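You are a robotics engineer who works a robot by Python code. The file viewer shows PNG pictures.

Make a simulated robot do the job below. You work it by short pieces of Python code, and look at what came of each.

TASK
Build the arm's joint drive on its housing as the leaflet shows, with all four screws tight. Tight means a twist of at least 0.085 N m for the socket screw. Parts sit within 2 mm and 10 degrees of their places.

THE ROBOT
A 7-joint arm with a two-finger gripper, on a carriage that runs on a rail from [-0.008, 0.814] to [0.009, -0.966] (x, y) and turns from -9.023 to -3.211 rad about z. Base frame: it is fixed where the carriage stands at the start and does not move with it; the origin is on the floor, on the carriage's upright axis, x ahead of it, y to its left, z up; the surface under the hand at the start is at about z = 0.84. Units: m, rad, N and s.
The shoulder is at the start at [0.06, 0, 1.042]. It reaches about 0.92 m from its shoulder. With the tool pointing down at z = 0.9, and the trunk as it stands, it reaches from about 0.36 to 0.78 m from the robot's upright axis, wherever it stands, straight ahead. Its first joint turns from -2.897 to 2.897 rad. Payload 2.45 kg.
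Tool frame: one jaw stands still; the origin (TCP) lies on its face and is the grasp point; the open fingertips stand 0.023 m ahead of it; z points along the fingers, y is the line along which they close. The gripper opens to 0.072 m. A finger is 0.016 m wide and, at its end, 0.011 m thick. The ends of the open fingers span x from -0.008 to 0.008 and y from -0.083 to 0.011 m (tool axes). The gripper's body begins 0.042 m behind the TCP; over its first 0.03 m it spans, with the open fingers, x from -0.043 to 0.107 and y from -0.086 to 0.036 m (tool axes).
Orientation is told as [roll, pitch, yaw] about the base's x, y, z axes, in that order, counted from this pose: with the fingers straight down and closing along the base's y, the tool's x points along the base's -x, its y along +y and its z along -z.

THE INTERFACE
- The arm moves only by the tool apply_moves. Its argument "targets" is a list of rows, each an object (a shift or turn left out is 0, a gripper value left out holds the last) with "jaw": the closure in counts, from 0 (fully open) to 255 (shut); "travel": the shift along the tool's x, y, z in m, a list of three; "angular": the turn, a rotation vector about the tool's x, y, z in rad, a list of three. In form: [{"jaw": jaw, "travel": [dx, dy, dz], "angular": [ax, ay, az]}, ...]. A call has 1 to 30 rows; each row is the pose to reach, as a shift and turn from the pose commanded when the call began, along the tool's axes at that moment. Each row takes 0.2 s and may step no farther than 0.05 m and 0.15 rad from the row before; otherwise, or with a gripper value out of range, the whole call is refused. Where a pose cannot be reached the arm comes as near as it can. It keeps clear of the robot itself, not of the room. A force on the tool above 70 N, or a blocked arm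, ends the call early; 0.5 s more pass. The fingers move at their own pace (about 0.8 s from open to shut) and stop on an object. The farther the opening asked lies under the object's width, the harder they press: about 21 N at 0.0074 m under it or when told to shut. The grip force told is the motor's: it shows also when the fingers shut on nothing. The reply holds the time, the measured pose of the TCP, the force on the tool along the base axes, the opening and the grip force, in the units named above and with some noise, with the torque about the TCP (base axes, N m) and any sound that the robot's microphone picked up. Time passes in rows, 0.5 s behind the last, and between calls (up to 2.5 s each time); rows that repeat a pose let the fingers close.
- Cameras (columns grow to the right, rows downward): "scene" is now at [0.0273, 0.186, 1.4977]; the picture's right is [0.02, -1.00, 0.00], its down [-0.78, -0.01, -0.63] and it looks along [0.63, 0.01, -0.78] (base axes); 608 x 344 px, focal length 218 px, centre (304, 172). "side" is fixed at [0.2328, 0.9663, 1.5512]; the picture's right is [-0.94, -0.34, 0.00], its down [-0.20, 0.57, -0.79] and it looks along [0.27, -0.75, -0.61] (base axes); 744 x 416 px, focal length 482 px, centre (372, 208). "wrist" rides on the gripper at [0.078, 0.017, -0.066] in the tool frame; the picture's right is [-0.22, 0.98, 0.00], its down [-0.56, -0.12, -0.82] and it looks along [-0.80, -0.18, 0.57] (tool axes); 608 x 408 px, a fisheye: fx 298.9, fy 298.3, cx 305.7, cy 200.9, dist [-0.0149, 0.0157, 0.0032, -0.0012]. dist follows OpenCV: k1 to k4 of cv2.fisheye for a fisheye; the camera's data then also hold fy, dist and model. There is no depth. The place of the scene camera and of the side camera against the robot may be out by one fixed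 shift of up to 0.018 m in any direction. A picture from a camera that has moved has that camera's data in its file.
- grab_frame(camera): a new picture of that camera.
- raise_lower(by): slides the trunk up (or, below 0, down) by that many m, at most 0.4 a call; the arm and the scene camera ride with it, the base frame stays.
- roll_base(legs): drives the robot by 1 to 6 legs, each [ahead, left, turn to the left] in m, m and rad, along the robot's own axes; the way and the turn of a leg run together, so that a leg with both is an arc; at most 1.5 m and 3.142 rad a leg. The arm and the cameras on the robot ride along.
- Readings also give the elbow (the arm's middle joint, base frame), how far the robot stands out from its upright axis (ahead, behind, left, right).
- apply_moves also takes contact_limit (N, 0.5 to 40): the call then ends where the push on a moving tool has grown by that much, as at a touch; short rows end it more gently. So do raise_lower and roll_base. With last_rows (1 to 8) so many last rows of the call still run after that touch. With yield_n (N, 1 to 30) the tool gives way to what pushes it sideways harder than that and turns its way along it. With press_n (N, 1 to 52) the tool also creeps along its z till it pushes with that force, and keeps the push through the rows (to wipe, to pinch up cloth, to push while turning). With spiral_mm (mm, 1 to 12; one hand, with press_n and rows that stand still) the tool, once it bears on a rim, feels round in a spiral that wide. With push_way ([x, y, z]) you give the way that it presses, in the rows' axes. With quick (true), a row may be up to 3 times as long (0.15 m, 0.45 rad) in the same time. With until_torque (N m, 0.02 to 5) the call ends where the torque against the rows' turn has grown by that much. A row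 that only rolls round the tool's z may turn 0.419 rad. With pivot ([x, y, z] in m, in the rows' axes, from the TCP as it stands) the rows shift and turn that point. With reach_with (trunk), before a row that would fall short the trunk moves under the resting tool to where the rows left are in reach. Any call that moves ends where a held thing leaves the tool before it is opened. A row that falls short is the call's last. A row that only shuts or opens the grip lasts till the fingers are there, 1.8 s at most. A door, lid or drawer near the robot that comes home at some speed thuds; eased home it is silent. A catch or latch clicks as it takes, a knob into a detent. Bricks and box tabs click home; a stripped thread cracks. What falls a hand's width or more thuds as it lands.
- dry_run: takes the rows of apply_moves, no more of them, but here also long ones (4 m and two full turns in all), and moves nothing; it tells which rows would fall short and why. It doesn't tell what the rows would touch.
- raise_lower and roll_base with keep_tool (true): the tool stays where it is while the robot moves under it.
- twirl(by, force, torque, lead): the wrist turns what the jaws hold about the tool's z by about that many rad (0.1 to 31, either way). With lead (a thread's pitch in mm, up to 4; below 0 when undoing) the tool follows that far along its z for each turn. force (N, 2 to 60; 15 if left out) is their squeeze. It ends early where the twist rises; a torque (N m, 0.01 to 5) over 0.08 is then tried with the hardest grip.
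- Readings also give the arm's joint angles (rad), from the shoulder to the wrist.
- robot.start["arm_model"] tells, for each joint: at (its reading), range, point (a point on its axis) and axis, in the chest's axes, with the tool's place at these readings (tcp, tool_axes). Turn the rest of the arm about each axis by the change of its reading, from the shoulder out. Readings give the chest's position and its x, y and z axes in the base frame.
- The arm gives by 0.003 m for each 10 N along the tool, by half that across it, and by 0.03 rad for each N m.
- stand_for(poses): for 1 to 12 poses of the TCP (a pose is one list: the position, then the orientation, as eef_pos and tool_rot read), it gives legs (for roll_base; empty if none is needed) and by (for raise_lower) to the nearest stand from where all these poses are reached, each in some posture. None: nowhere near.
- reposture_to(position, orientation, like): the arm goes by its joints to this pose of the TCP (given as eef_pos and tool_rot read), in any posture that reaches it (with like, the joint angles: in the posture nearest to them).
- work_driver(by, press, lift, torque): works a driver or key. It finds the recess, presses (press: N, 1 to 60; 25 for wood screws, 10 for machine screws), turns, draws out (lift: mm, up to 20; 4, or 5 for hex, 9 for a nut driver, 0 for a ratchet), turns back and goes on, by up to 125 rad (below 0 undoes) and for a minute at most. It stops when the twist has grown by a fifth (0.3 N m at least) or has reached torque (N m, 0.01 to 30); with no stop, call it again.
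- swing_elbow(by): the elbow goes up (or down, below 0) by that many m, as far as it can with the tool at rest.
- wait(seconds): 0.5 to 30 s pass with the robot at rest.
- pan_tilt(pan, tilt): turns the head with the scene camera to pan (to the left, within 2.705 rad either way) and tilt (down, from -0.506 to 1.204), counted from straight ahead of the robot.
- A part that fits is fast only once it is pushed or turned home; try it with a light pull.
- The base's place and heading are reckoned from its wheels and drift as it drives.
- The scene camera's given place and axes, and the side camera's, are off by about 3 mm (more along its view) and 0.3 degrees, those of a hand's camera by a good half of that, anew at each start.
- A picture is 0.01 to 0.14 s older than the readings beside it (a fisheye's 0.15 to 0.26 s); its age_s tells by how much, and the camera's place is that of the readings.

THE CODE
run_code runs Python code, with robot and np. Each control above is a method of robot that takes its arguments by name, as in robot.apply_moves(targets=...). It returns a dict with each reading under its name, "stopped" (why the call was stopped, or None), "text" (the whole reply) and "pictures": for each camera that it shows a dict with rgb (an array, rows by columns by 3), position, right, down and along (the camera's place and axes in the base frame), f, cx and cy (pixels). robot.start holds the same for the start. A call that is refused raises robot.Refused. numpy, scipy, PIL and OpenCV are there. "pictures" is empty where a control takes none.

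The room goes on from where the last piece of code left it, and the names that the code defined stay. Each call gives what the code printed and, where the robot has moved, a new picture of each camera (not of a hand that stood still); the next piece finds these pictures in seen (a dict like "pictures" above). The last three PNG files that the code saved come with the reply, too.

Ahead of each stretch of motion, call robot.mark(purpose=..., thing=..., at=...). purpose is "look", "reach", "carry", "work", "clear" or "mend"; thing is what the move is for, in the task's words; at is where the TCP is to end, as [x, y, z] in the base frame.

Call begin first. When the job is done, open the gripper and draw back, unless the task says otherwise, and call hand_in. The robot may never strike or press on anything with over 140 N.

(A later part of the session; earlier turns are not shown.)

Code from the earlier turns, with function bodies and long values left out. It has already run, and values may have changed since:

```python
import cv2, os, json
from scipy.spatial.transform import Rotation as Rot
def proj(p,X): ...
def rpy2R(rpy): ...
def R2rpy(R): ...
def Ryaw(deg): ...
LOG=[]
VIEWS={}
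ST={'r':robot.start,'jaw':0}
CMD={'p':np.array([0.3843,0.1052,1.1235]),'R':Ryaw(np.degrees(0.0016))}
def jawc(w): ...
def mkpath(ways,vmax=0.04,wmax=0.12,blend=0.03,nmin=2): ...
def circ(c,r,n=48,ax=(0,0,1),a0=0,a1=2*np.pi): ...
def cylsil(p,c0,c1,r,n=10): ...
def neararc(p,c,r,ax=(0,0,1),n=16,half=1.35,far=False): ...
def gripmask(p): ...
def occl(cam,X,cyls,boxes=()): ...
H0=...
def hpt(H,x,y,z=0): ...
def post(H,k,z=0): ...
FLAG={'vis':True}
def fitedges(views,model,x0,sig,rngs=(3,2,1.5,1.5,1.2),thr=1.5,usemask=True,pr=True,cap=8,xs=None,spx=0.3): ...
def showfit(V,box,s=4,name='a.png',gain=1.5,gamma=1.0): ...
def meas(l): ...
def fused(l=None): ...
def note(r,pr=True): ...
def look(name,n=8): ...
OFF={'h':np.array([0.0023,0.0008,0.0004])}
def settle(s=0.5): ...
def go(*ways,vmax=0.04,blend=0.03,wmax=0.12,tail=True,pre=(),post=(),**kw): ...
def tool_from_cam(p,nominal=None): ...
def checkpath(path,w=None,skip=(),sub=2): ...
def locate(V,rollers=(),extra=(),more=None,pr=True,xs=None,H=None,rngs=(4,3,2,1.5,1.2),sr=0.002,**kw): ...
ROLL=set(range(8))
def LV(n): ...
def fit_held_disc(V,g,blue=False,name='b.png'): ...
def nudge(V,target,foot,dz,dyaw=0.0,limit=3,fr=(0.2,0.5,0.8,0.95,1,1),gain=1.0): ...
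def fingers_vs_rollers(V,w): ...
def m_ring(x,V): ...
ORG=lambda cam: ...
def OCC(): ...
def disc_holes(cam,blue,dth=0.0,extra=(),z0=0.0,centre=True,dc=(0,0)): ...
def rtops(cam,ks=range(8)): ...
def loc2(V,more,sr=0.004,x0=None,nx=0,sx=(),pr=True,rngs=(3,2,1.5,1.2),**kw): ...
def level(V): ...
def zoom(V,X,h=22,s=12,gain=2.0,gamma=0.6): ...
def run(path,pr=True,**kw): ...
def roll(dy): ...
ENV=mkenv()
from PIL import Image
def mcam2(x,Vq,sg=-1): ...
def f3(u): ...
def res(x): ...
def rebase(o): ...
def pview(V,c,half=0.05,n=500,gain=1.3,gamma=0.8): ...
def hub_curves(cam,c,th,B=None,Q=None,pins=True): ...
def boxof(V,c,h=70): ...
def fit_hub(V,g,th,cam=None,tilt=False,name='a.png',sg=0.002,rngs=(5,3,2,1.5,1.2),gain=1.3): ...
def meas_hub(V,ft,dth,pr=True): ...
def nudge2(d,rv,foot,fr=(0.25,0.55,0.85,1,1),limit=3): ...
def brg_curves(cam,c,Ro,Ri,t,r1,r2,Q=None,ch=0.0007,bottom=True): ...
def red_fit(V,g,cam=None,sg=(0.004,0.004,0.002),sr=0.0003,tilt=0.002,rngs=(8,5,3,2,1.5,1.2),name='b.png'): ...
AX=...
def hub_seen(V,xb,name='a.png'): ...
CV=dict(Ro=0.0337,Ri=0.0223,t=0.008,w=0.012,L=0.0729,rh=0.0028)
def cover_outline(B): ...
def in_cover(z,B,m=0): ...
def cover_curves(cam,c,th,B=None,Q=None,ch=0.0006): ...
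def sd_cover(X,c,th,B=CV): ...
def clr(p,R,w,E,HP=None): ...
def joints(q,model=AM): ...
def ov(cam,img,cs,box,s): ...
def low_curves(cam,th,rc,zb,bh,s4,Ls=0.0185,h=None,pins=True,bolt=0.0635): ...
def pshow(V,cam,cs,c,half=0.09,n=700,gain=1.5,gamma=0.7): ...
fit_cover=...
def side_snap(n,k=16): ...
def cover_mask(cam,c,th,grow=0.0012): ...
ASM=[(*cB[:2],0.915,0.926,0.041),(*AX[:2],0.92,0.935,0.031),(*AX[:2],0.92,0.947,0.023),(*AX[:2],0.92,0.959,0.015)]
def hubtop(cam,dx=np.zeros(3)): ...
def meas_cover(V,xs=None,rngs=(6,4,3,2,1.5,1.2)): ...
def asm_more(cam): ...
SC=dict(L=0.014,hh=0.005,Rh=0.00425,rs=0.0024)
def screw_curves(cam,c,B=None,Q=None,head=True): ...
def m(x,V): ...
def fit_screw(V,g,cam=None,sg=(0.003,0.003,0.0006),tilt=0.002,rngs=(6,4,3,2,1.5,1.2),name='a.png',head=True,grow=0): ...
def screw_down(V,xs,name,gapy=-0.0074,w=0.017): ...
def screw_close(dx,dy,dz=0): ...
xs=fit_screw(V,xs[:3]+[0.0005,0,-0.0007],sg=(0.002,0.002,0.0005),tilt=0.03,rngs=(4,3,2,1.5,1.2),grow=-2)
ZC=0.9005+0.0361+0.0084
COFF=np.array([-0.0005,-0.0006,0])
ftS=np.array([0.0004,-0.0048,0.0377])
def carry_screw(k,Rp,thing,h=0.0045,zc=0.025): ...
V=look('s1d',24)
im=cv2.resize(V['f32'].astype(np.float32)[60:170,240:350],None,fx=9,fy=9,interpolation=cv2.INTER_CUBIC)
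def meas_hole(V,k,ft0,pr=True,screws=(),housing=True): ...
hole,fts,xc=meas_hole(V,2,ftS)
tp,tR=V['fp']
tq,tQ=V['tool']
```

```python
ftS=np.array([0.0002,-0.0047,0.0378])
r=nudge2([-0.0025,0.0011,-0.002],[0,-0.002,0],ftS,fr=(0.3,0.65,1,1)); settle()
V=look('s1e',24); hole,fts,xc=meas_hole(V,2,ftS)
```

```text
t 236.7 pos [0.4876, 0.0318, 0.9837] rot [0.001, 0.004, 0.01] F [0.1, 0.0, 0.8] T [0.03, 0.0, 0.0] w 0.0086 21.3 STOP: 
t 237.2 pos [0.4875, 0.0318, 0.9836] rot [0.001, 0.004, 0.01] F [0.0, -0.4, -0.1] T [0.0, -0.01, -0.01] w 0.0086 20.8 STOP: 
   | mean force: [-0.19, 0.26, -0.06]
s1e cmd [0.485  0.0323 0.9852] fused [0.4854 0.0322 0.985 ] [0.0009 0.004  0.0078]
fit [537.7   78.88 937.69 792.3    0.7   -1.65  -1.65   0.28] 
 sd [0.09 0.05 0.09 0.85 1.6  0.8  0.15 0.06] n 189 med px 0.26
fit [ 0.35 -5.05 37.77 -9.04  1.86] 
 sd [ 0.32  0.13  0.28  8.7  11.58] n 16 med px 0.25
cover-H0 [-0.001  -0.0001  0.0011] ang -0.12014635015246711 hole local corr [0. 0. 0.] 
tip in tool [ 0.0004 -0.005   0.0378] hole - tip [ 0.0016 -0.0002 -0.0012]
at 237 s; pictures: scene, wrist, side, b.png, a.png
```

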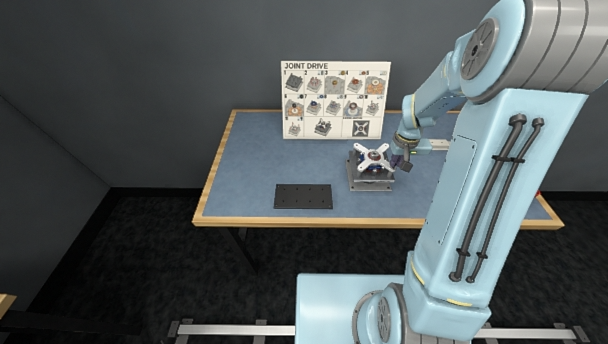

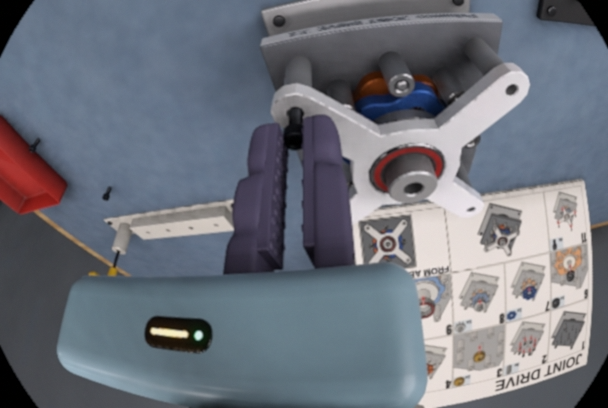

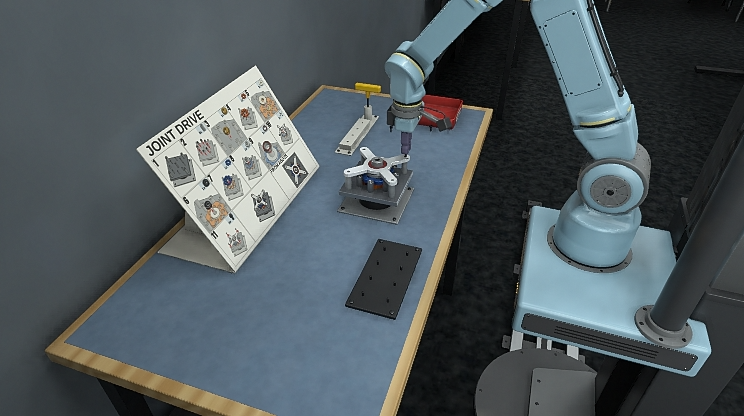

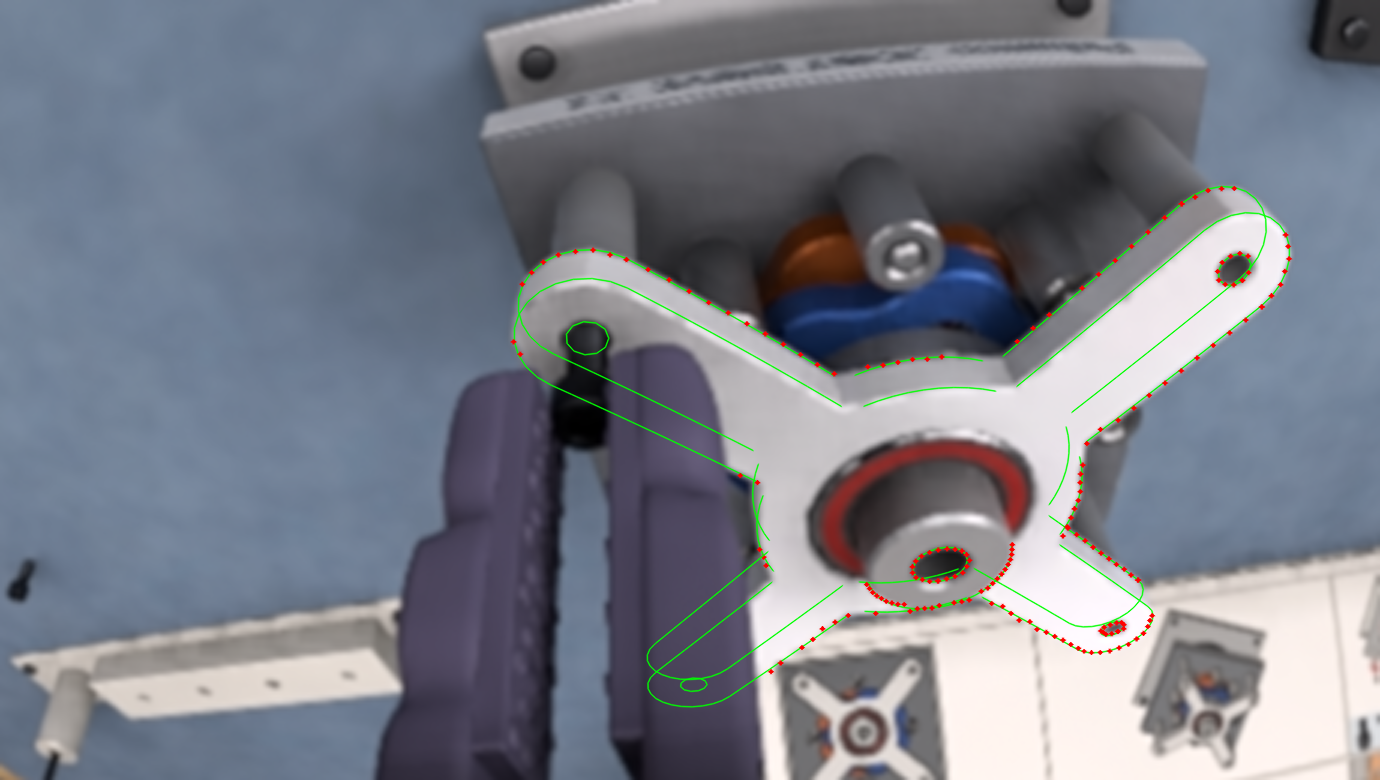

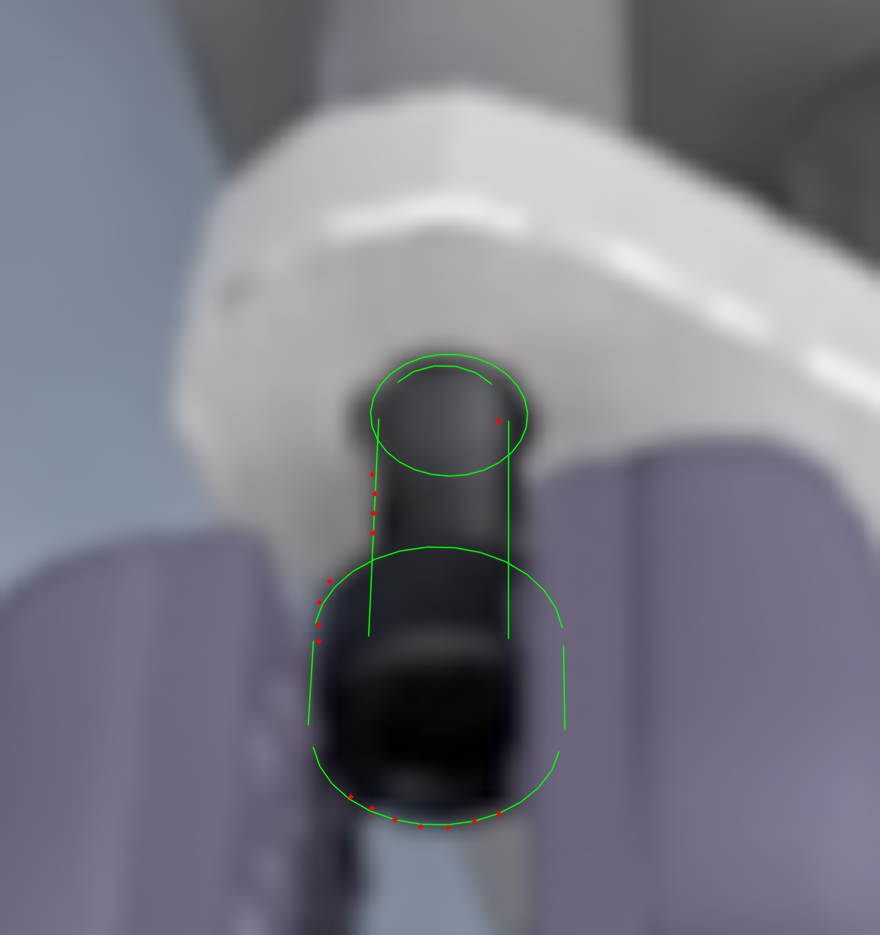

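```python
def screw_in(d,gap,limit=3,depth=0.0084,over=0.002):
    p0=CMD['p'].copy(); R=CMD['R']; d=np.array([d[0],d[1],0]); z0=fused()[2]; e0=np.array(LOG[-1]['eef_pos'])
    zs=[gap*0.15,gap*0.5,gap+0.0005,gap+0.0025,gap+0.005,gap+depth-0.001,gap+depth+0.0005,gap+depth+over]
    r=run([(p0+d*(0.8 if i==0 else 1)-[0,0,z],R,255) for i,z in enumerate(zs)],contact_limit=limit); print('went',round(1000*(z0-fused()[2]),1),'of',round(1000*(gap+depth),1),'eef',np.array(LOG[-1]['eef_pos'])-e0); return r
robot.mark(purpose='carry',thing='first screw',at=list(CMD['p']+[0.0014,0,-0.0097]))
r=screw_in([0.0014,-0.0002],0.0013)
V=look('s1f',16); im=cv2.resize(V['f32'].astype(np.float32)[70:170,245:345],None,fx=9,fy=9,interpolation=cv2.INTER_CUBIC); Image.fromarray(np.clip(255*(np.clip(im,0,255)/255)**0.7,0,255).astype(np.uint8)).save('a.png')
```

```text
t 239.6 pos [0.4899, 0.0311, 0.9728] rot [0.001, 0.004, 0.01] F [0.9, 0.4, -0.5] T [0.03, -0.03, -0.01] w 0.0086 21.7 STOP: stopped in row 8: the force on the tool changed by as much as was asked; the commanded pose now lies on the row's line, as far along as the tool got
went 10.5 of 9.7 eef [ 0.0024 -0.0007 -0.0108]
s1f cmd [0.4864 0.0321 0.9744] fused [0.4877 0.0317 0.9744] [0.0013 0.0036 0.0082]
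at 240 s; pictures: scene, wrist, side, a.png
```

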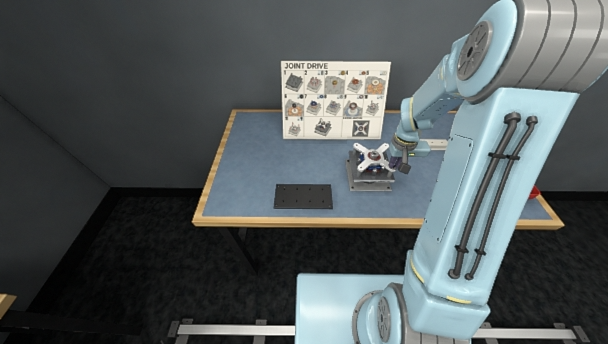

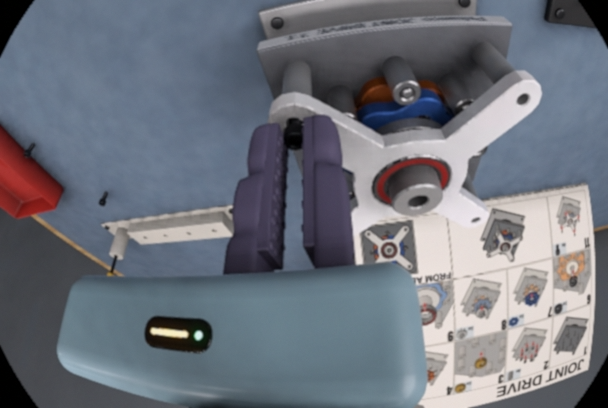

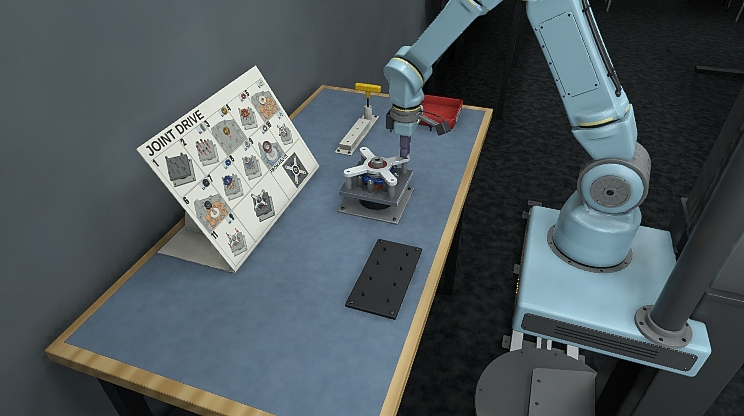

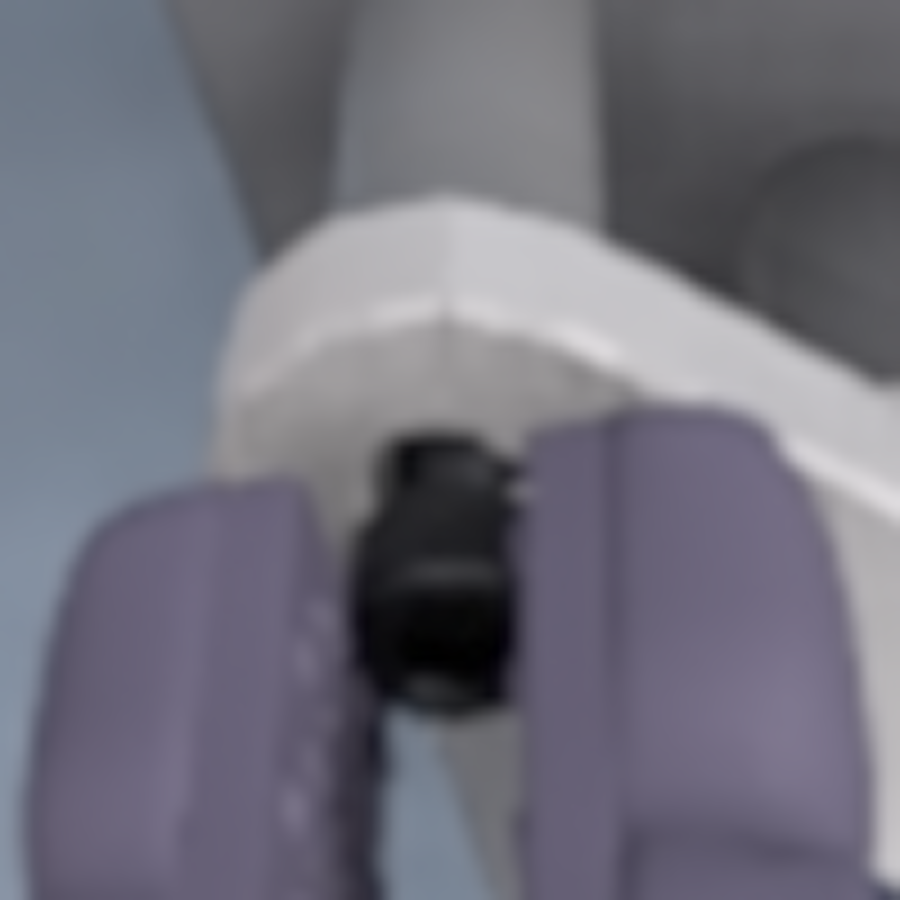

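```python
robot.mark(purpose='work',thing='first screw',at=list(CMD['p']-[0,0,0.0016]))
e0=LOG[-1]
r=robot.twirl(by=12.6,lead=0.8,force=12)
print(r['text'])
```

```text
time_s: 267.4
eef_pos: [0.4842, 0.0289, 0.9729]
tool_rot: [0.023, -0.001, 0.874]
ft_force: [2.2, -1.8, 0.1]
ft_torque: [0.04, 0.0, -0.03]
width: 0.0088
finger_force: 20.8
joint angles: [-0.63, 1.583, -1.916, 2.044, 0.466, 2.438, 3.032]
elbow: [0.4083, 0.3241, 1.049]
trunk travel left (down, up): [-0.524, 0.066]
robot x, y, heading: [0.0021, 0.1136, 0.003]
stands out: [0.56, 0.228, 0.911, 1.29]
chest position: [0.0001, 0.1146, 1.0421]
chest axes: [[1.0, 0.0025, -0.0001], [-0.0025, 1.0, 0.0001], [0.0001, -0.0001, 1.0]]
head pan, tilt: [0.016, 0.892]
fingers rolled: 6.178
strokes: 5
stopped: the arm has no room for the strokes
at 267 s; pictures: scene, wrist, side
```

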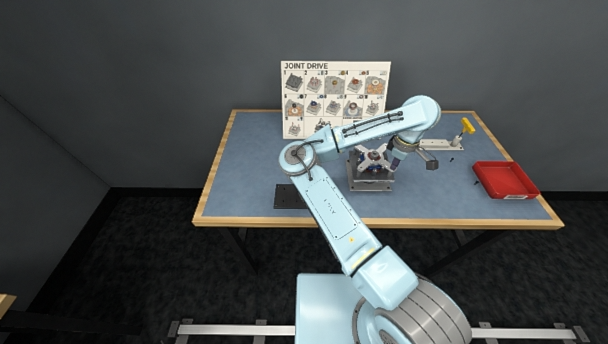

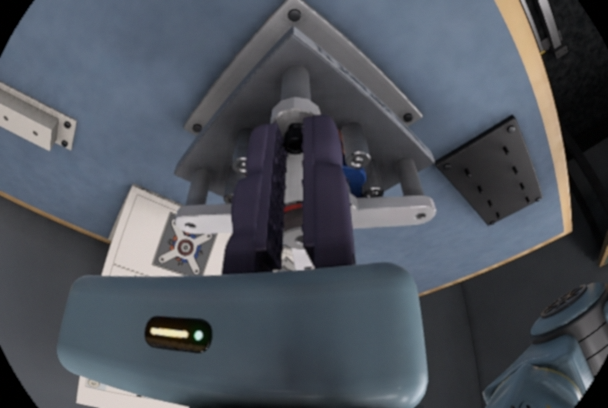

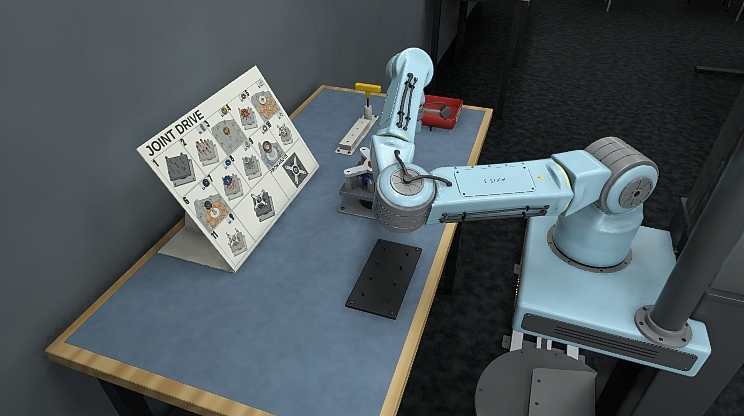

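```python
for q in LOG[-3:]: print(q['joint angles'],q["joints allow a turn about the tool's z of"] if "joints allow a turn about the tool's z of" in q else None,q['elbow'])
note(r); LOG[-1]['cmd']=None; LOG[-1]['cam']=tool_from_cam(robot.grab_frame(camera='wrist')['pictures']['wrist'])
print(fused(),meas(LOG[-1]))
V=look('s1g',16); im=cv2.resize(V['f32'].astype(np.float32)[70:170,245:345],None,fx=9,fy=9,interpolation=cv2.INTER_CUBIC); Image.fromarray(np.clip(255*(np.clip(im,0,255)/255)**0.7,0,255).astype(np.uint8)).save('a.png')
print(robot.dry_run(targets=[{'travel':[0,0,-0.04]},{'travel':[0,0,-0.04],'angular':[0,0,-0.8]},{'travel':[0,0,-0.04],'angular':[0,0,0.8]}])['text'])
tp,tR=V['fp']; xc=fit_cover(V,hpt(H0,0,0,0.0361),H0['yaw']+np.pi/4,tilt=0.01,box=(100,0,500,260),name='b.png'); print(xc[:3]-hpt(H0,0,0),np.degrees(xc[3]-H0['yaw'])-45)
```

```text
[0.133, 0.429, -0.077, 2.039, -0.155, 0.792, -0.456] [5.76, -3.316] [0.262, 0.0853, 1.3935]
[0.133, 0.429, -0.077, 2.037, -0.155, 0.792, -0.454] None [0.262, 0.0853, 1.3935]
[0.134, 0.45, -0.075, 2.04, -0.145, 0.763, -0.449] [5.76, -3.316] [0.2683, 0.083, 1.389]
t 267.4 pos [0.4842, 0.0289, 0.9729] rot [0.023, -0.001, 0.874] F [2.2, -1.8, 0.1] T [0.04, 0.0, -0.03] w 0.0088 20.8 STOP: the arm has no room for the strokes
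   | fingers rolled: 6.178 | strokes: 5 | stopped: the arm has no room for the strokes
[0.4827 0.0294 0.9734] [[ 0.4842  0.0289  0.9729]
 [ 0.485  -0.0863 -0.0687]
 [ 0.4832  0.0283  0.9731]]
s1g cmd [0.4864 0.0321 0.9744] fused [0.4827 0.0294 0.9734] [ 0.0226 -0.0002  0.8739]
would fall short: row 3 (row 3: joint 6, 7 at its end (1 is at the shoulder); short by 0.002 m and 0.436 rad; another posture of the arm reaches the last pose; with reach_with the robot looks for a place from which the rows are in reach)
fit [538.96  79.74 936.82 790.05  -2.34 -23.36  31.9   22.2    8.4   11.     3.15] 
 sd [0.2  0.19 0.16 1.39 2.45 2.16 0.02 0.02 0.02 0.02 0.02] n 51 med px 0.2
[0.0003 0.0007 0.0363] -0.24940229700510486
at 267 s; pictures: scene, wrist, side, a.png, b.png
```

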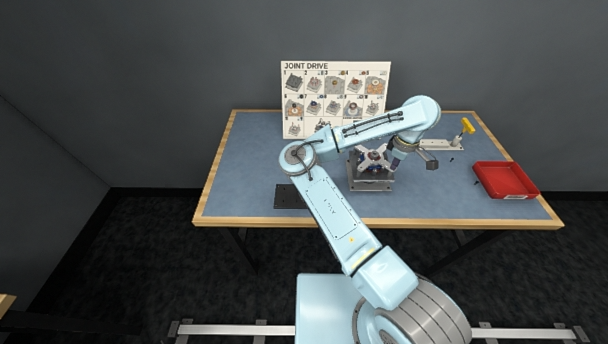

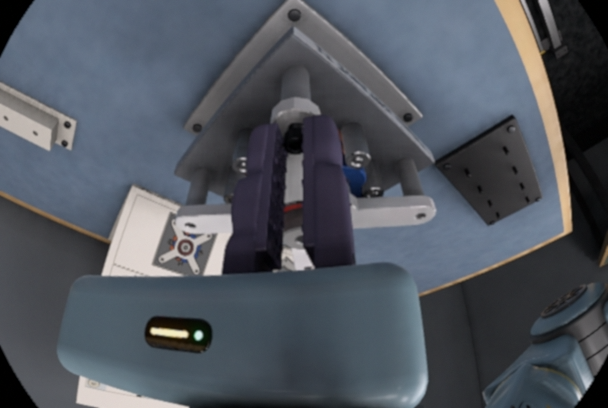

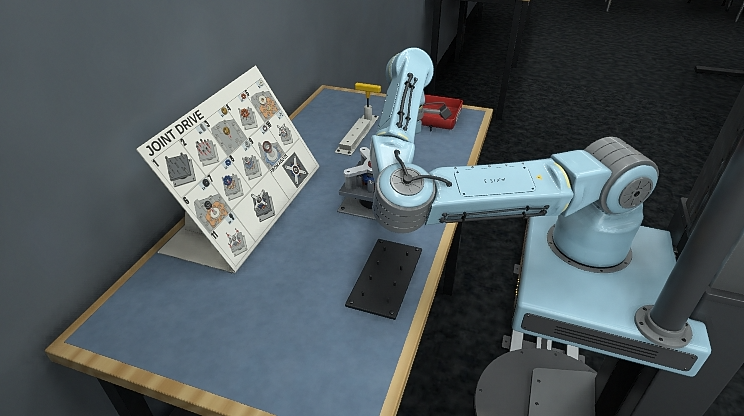

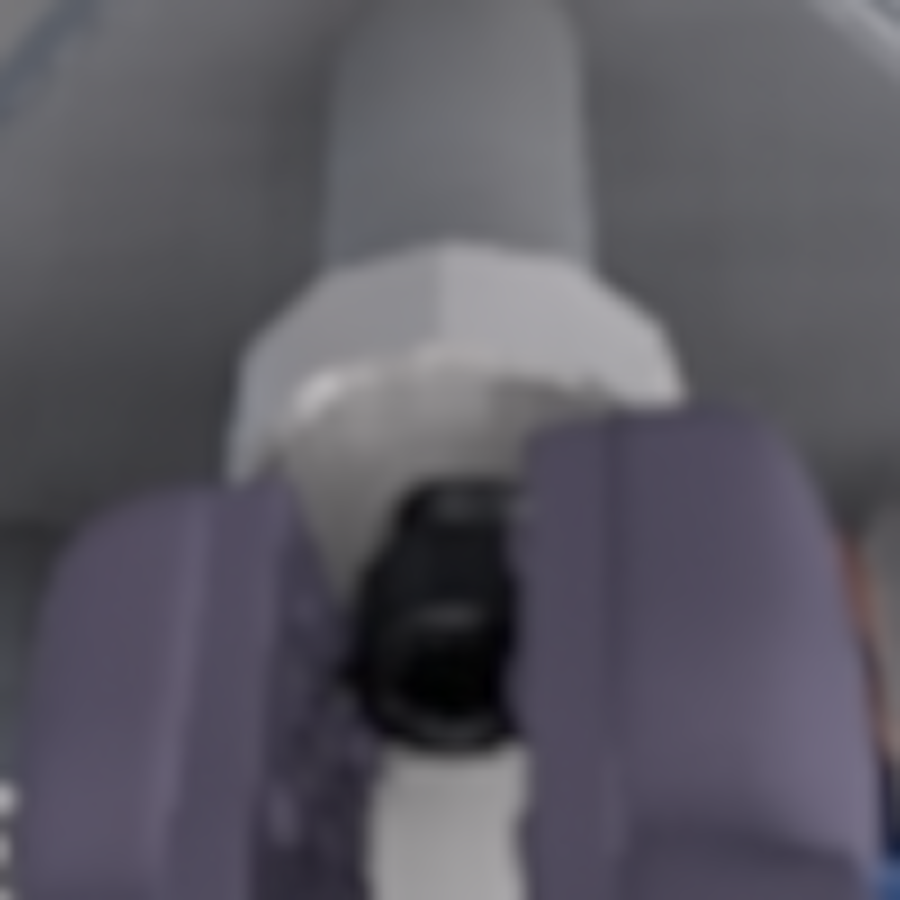

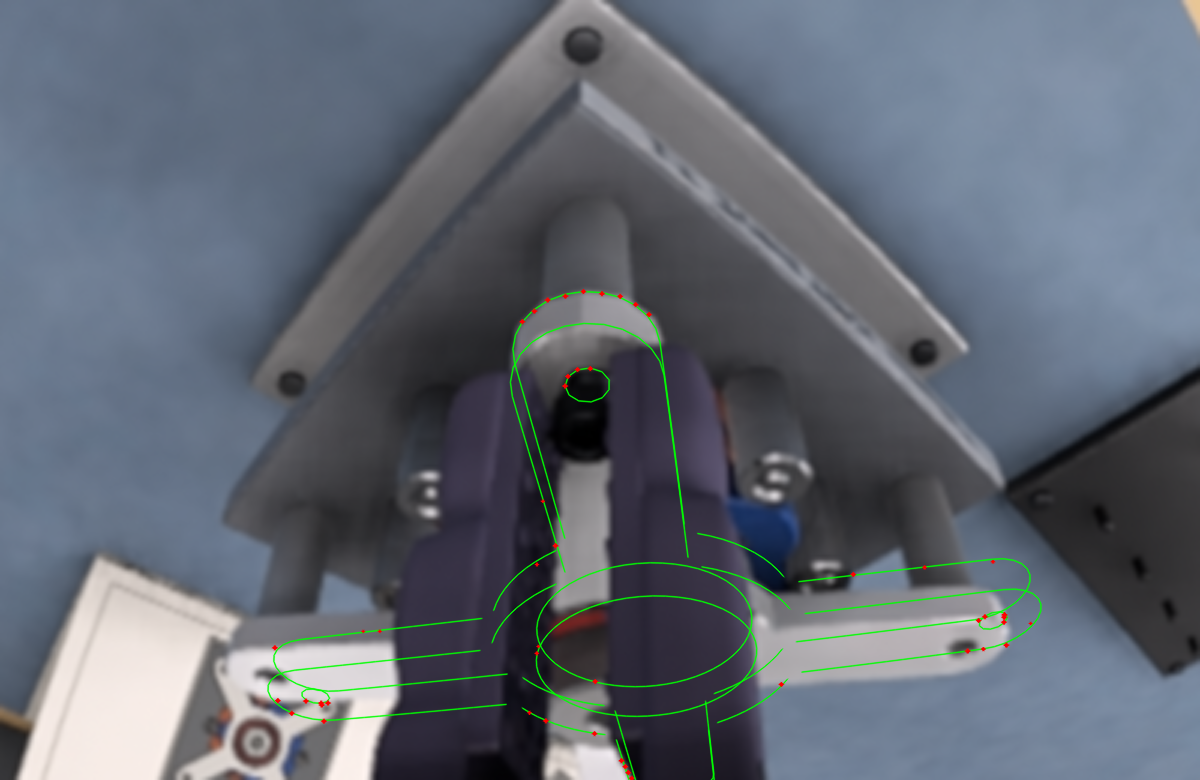

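```python
CMD['p']=fused(); CMD['R']=rpy2R(LOG[-1]['tool_rot']); ST['jaw']=255
robot.mark(purpose='mend',thing='arm posture after the twirl',at=list(CMD['p']+[0,0,0.012]))
p0=CMD['p'].copy(); R=CMD['R']; s_=R[:,1]*0.0035
r=run([(p0+s_*0.4,R,jawc(0.017)),(p0+s_,R,jawc(0.017)),(p0+s_+[0,0,0.005],R,jawc(0.017)),(p0+s_+[0,0,0.011],R,jawc(0.017))],contact_limit=6); settle()
print(LOG[-1]['joint angles'],LOG[-1]['elbow'])
for a in (-1.5,-3,-4.5,-5.4): print(a,robot.dry_run(targets=[{'angular':[0,0,a*f]} for f in (0.25,0.5,0.75,1)])['text'])
V=look('s1h',16); im=cv2.resize(V['f32'].astype(np.float32)[60:160,245:345],None,fx=9,fy=9,interpolation=cv2.INTER_CUBIC); Image.fromarray(np.clip(255*(np.clip(im,0,255)/255)**0.7,0,255).astype(np.uint8)).save('a.png')
xc=fit_cover(V,hpt(H0,0,0,0.0361),H0['yaw']+np.pi/4,tilt=0.004,box=(100,0,500,260),name='b.png'); print(xc[:3]-hpt(H0,0,0),np.degrees(xc[3]-H0['yaw'])-45)
```

```text
t 268.6 pos [0.4813, 0.0306, 0.9831] rot [0.02, -0.001, 0.878] F [0.1, -0.2, 0.1] T [-0.01, 0.03, 0.02] w 0.0169 0.0 STOP: 
t 269.2 pos [0.4814, 0.0305, 0.9828] rot [0.022, 0.0, 0.877] F [-0.1, 0.2, 0.3] T [-0.04, -0.03, 0.01] w 0.0169 0.1 STOP: 
   | mean force: [-0.13, 0.52, 0.09]
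[-0.632, 1.578, -1.934, 2.047, 0.433, 2.463, 3.007] [0.4091, 0.3252, 1.055]
-1.5 every row is in reach
-3 every row is in reach
-4.5 every row is in reach
-5.4 every row is in reach
s1h cmd [0.4801 0.0316 0.9844] fused [0.4801 0.0315 0.9829] [0.0219 0.0005 0.8751]
fit [537.53  78.88 936.47 795.56   3.94  -0.43  31.9   22.2    8.4   11.     3.15] 
 sd [0.12 0.1  0.1  0.94 1.48 1.29 0.02 0.02 0.02 0.02 0.02] n 133 med px 0.26
[-0.0012 -0.0001  0.036 ] 0.06664386523971899
at 269 s; pictures: scene, wrist, side, a.png, b.png
```

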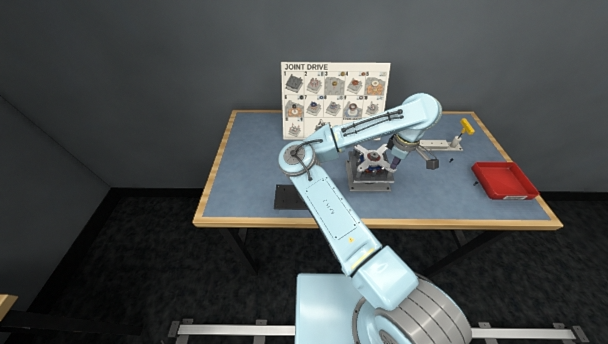

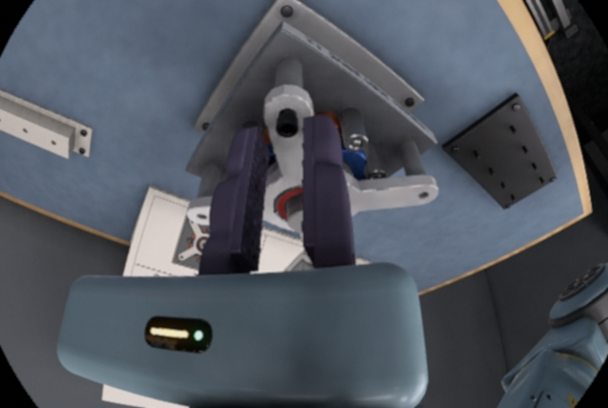

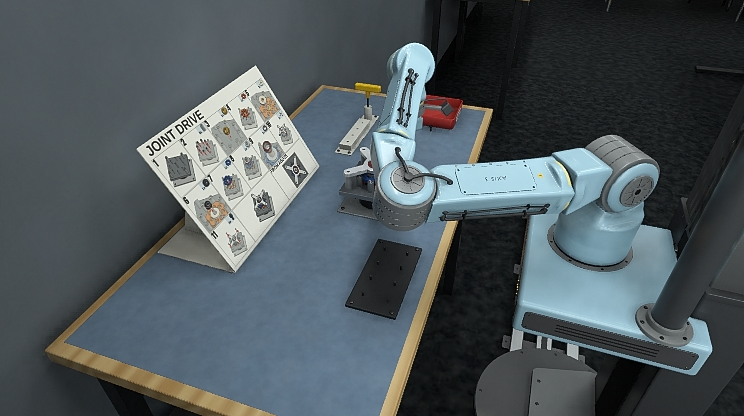

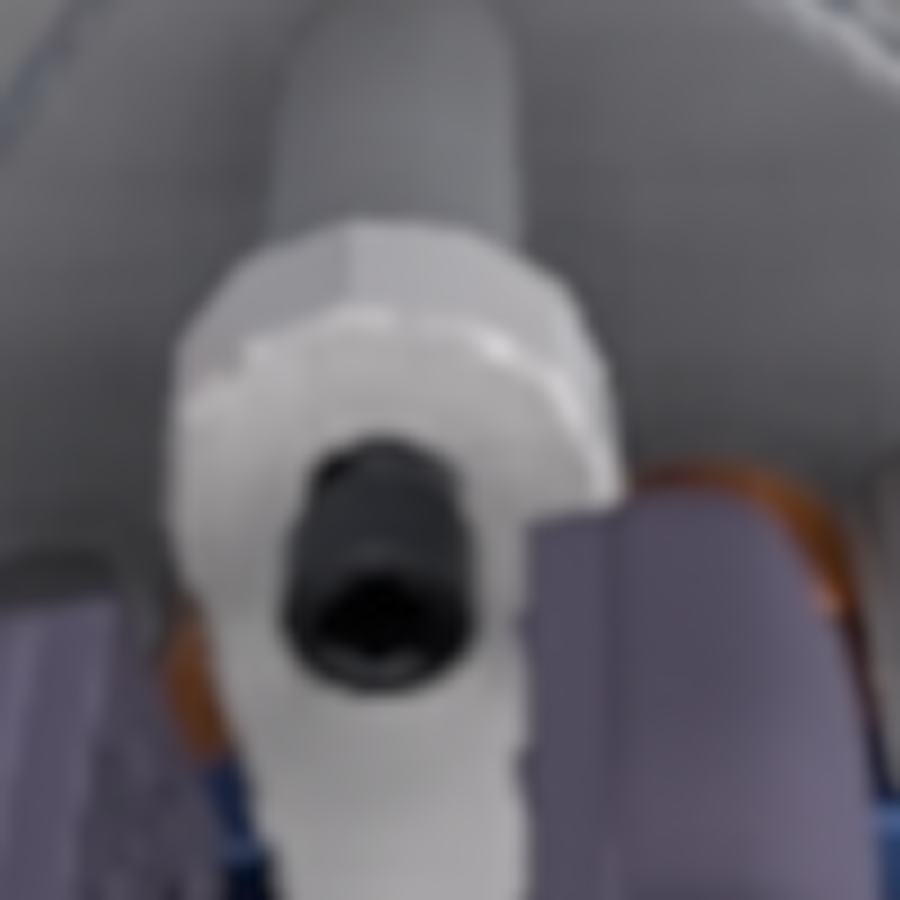

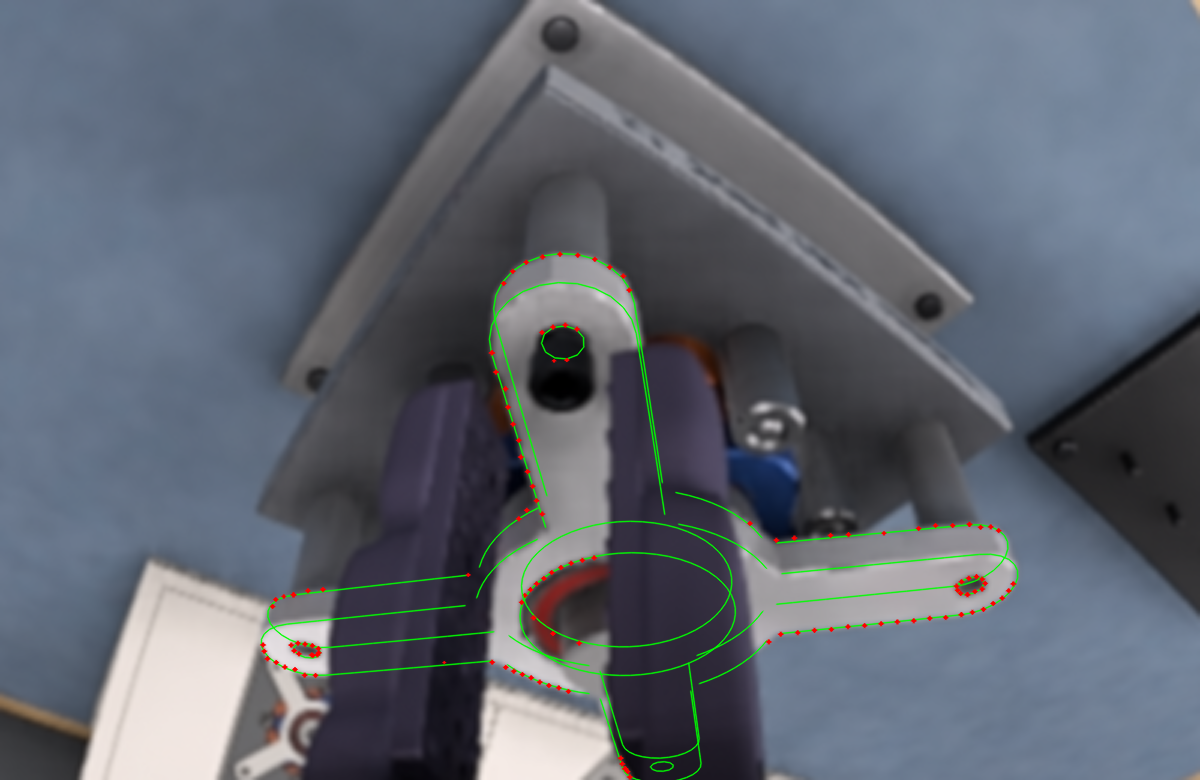

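```python
def head_height(V,hole,h0=0.004,name='a.png',cam=None):
    W_=dict(cam or V); W_['gm']=cv2.erode(gripmask(dict(rgb=V['rgb'])),np.ones((3,3),np.uint8))
    def m(x,W_):
        c=np.array([x[0],x[1],hole[2]+x[2]]); return cylsil(W_,c+[0,0,0.0005],c+[0,0,SC['hh']-0.0006],SC['Rh'],5)+[neararc(W_,c+[0,0,SC['hh']-0.0003],SC['Rh']-0.00015,far=True,half=1.45,n=16)]
    x=fitedges([W_],m,[hole[0],hole[1],h0],[0.0003,0.0003,0.003],rngs=(4,3,2,1.5,1.2),thr=1.5,cap=10,pr=False)
    showfit(W_,boxof(W_,hole+[0,0,0.005],32),s=12,name=name,gain=1.2,gamma=0.7); print('head underside over cover %.2f mm'%(x[2]*1000),'side',(x[:2]-hole[:2]).round(4)); return x
def hole_of(xc,k):
    Q=Rot.from_rotvec([xc[4],xc[5],0]).as_matrix(); a=xc[3]+k*np.pi/2; return xc[:3]+Q@np.array([CV['L']*np.cos(a),CV['L']*np.sin(a),CV['t']])
head_height(V,hole_of(xc,2))
def spin(a,jaw,step=0.41,**kw):
    n=int(np.ceil(abs(a)/step)); r=robot.apply_moves(targets=[{'jaw':int(jaw),'angular':[0,0,a*(i+1)/n]} for i in range(n)],**kw); note(r); LOG[-1]['cmd']=None
    CMD['R']=CMD['R']@Rot.from_euler('z',a).as_matrix(); print(r['joint angles'],r['elbow']); return r
r=spin(-2.8,jawc(0.017))
```

```text
head underside over cover 5.00 mm side [ 0. -0.]
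t 271.0 pos [0.4831, 0.0307, 0.9827] rot [-0.017, -0.014, -2.602] F [-0.4, -0.3, -0.2] T [0.02, 0.0, 0.02] w 0.0169 0.1 STOP: 
[-0.707, 1.025, -1.47, 2.044, 0.653, 1.504, 0.941] [0.3518, 0.3106, 1.2504]
at 271 s; pictures: scene, wrist, side, a.png
```

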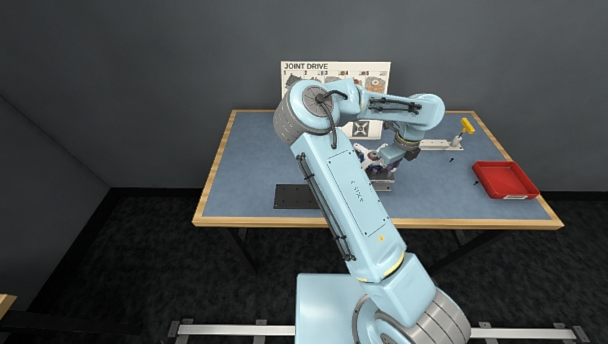

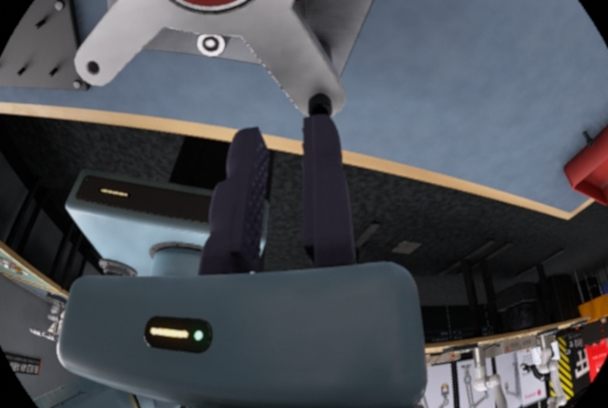

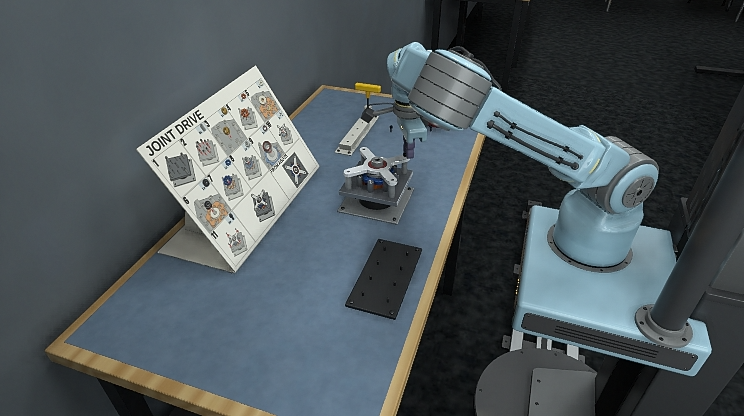

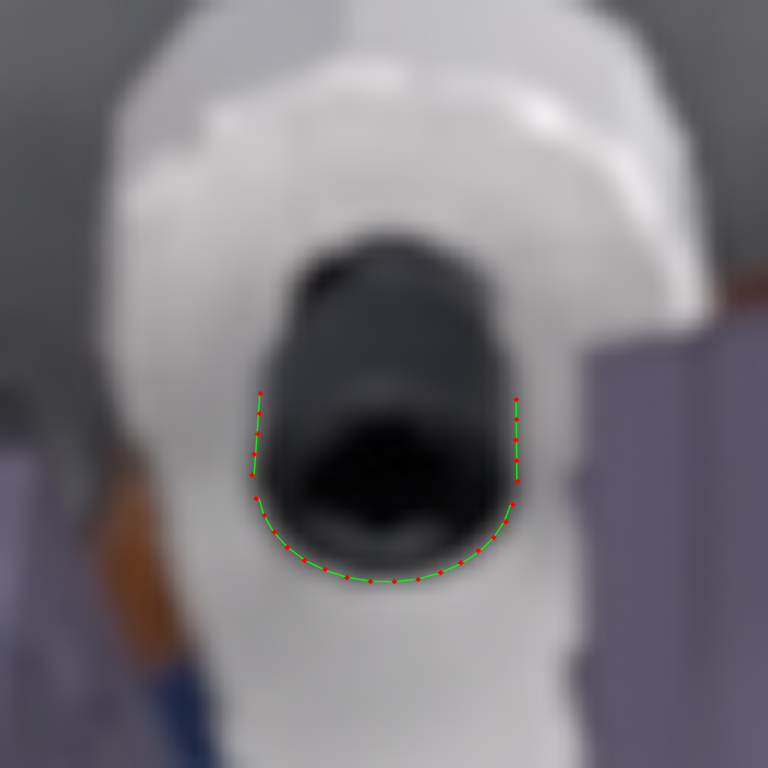

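```python
for n in ('s1f','s1h'):
    W_=VIEWS[n]; W_.pop('gm',None); xq=fit_cover(W_,hpt(H0,0,0,0.0361)+[-0.001,0,0],H0['yaw']+np.pi/4,tilt=0.004,box=(100,0,500,260),name='b.png',rngs=(3,2,1.5,1.2)); head_height(W_,hole_of(xq,2),name=n+'.png')
CMD['p']=fused(); CMD['R']=rpy2R(LOG[-1]['tool_rot'])
def rows_to(p1,R1,turn,jaw,step=0.14):
    """rows that turn by 'turn' about the vertical (the long way if asked) and end at p1,R1"""
    p0,R_=CMD['p'].copy(),CMD['R'].copy(); n=int(np.ceil(abs(turn)/step)); rest=Rot.from_matrix((Rot.from_euler('z',turn).as_matrix()@R_).T@R1).as_rotvec()
    return [(p0+(p1-p0)*(i+1)/n,Rot.from_euler('z',turn*(i+1)/n).as_matrix()@R_@Rot.from_rotvec(rest*(i+1)/n).as_matrix(),jaw) for i in range(n)]
yaw_now=LOG[-1]['tool_rot'][2]; Rt=Ryaw(35); axis2=np.r_[post(H0,2)[:2],0]+[-0.001,0,0]
pt=axis2+[0,0,0.9835]-Rt@np.array([0.0004,-0.008,0]); turn=np.radians(35)-yaw_now; print(turn)
path=rows_to(pt,Rt,turn,jawc(0.017),step=0.42)
r=run(path,quick=True); r=run([path[-1]]); settle(); print(LOG[-1]['joint angles'],LOG[-1]['elbow'])
```

```text
fit [538.02  78.71 937.13 792.8    0.81  -1.44  31.9   22.19   8.41  11.02   3.15] 
 sd [0.09 0.04 0.08 0.85 1.36 0.72 0.02 0.02 0.02 0.02 0.02] n 153 med px 0.2
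head underside over cover 5.44 mm side [0.0001 0.0002]
fit [537.53  78.88 936.47 795.59   3.98  -0.45  31.9   22.2    8.4   11.     3.15] 
 sd [0.12 0.1  0.1  0.94 1.48 1.29 0.02 0.02 0.02 0.02 0.02] n 133 med px 0.26
head underside over cover 5.00 mm side [-0. -0.]
3.212865238198015
t 273.1 pos [0.4829, 0.0343, 0.9857] rot [0.001, -0.003, 0.609] F [0.0, -0.1, 0.0] T [0.02, 0.01, 0.0] w 0.0169 0.0 STOP: 
t 273.3 pos [0.4827, 0.034, 0.9857] rot [0.003, -0.004, 0.606] F [-0.5, 1.0, 0.0] T [0.02, 0.02, 0.01] w 0.0169 0.0 STOP: 
   | mean force: [-0.15, 0.35, -0.23]
t 273.8 pos [0.4826, 0.034, 0.9856] rot [0.001, -0.004, 0.605] F [-0.5, -1.6, 0.3] T [0.02, 0.04, -0.03] w 0.0169 0.0 STOP: 
   | mean force: [0.3, -0.05, -0.25]
[-0.293, 0.489, -0.625, 2.054, 0.211, 0.846, -1.428] [0.2719, 0.1552, 1.3871]
at 274 s; pictures: scene, wrist, side, s1f.png, b.png, s1h.png
```

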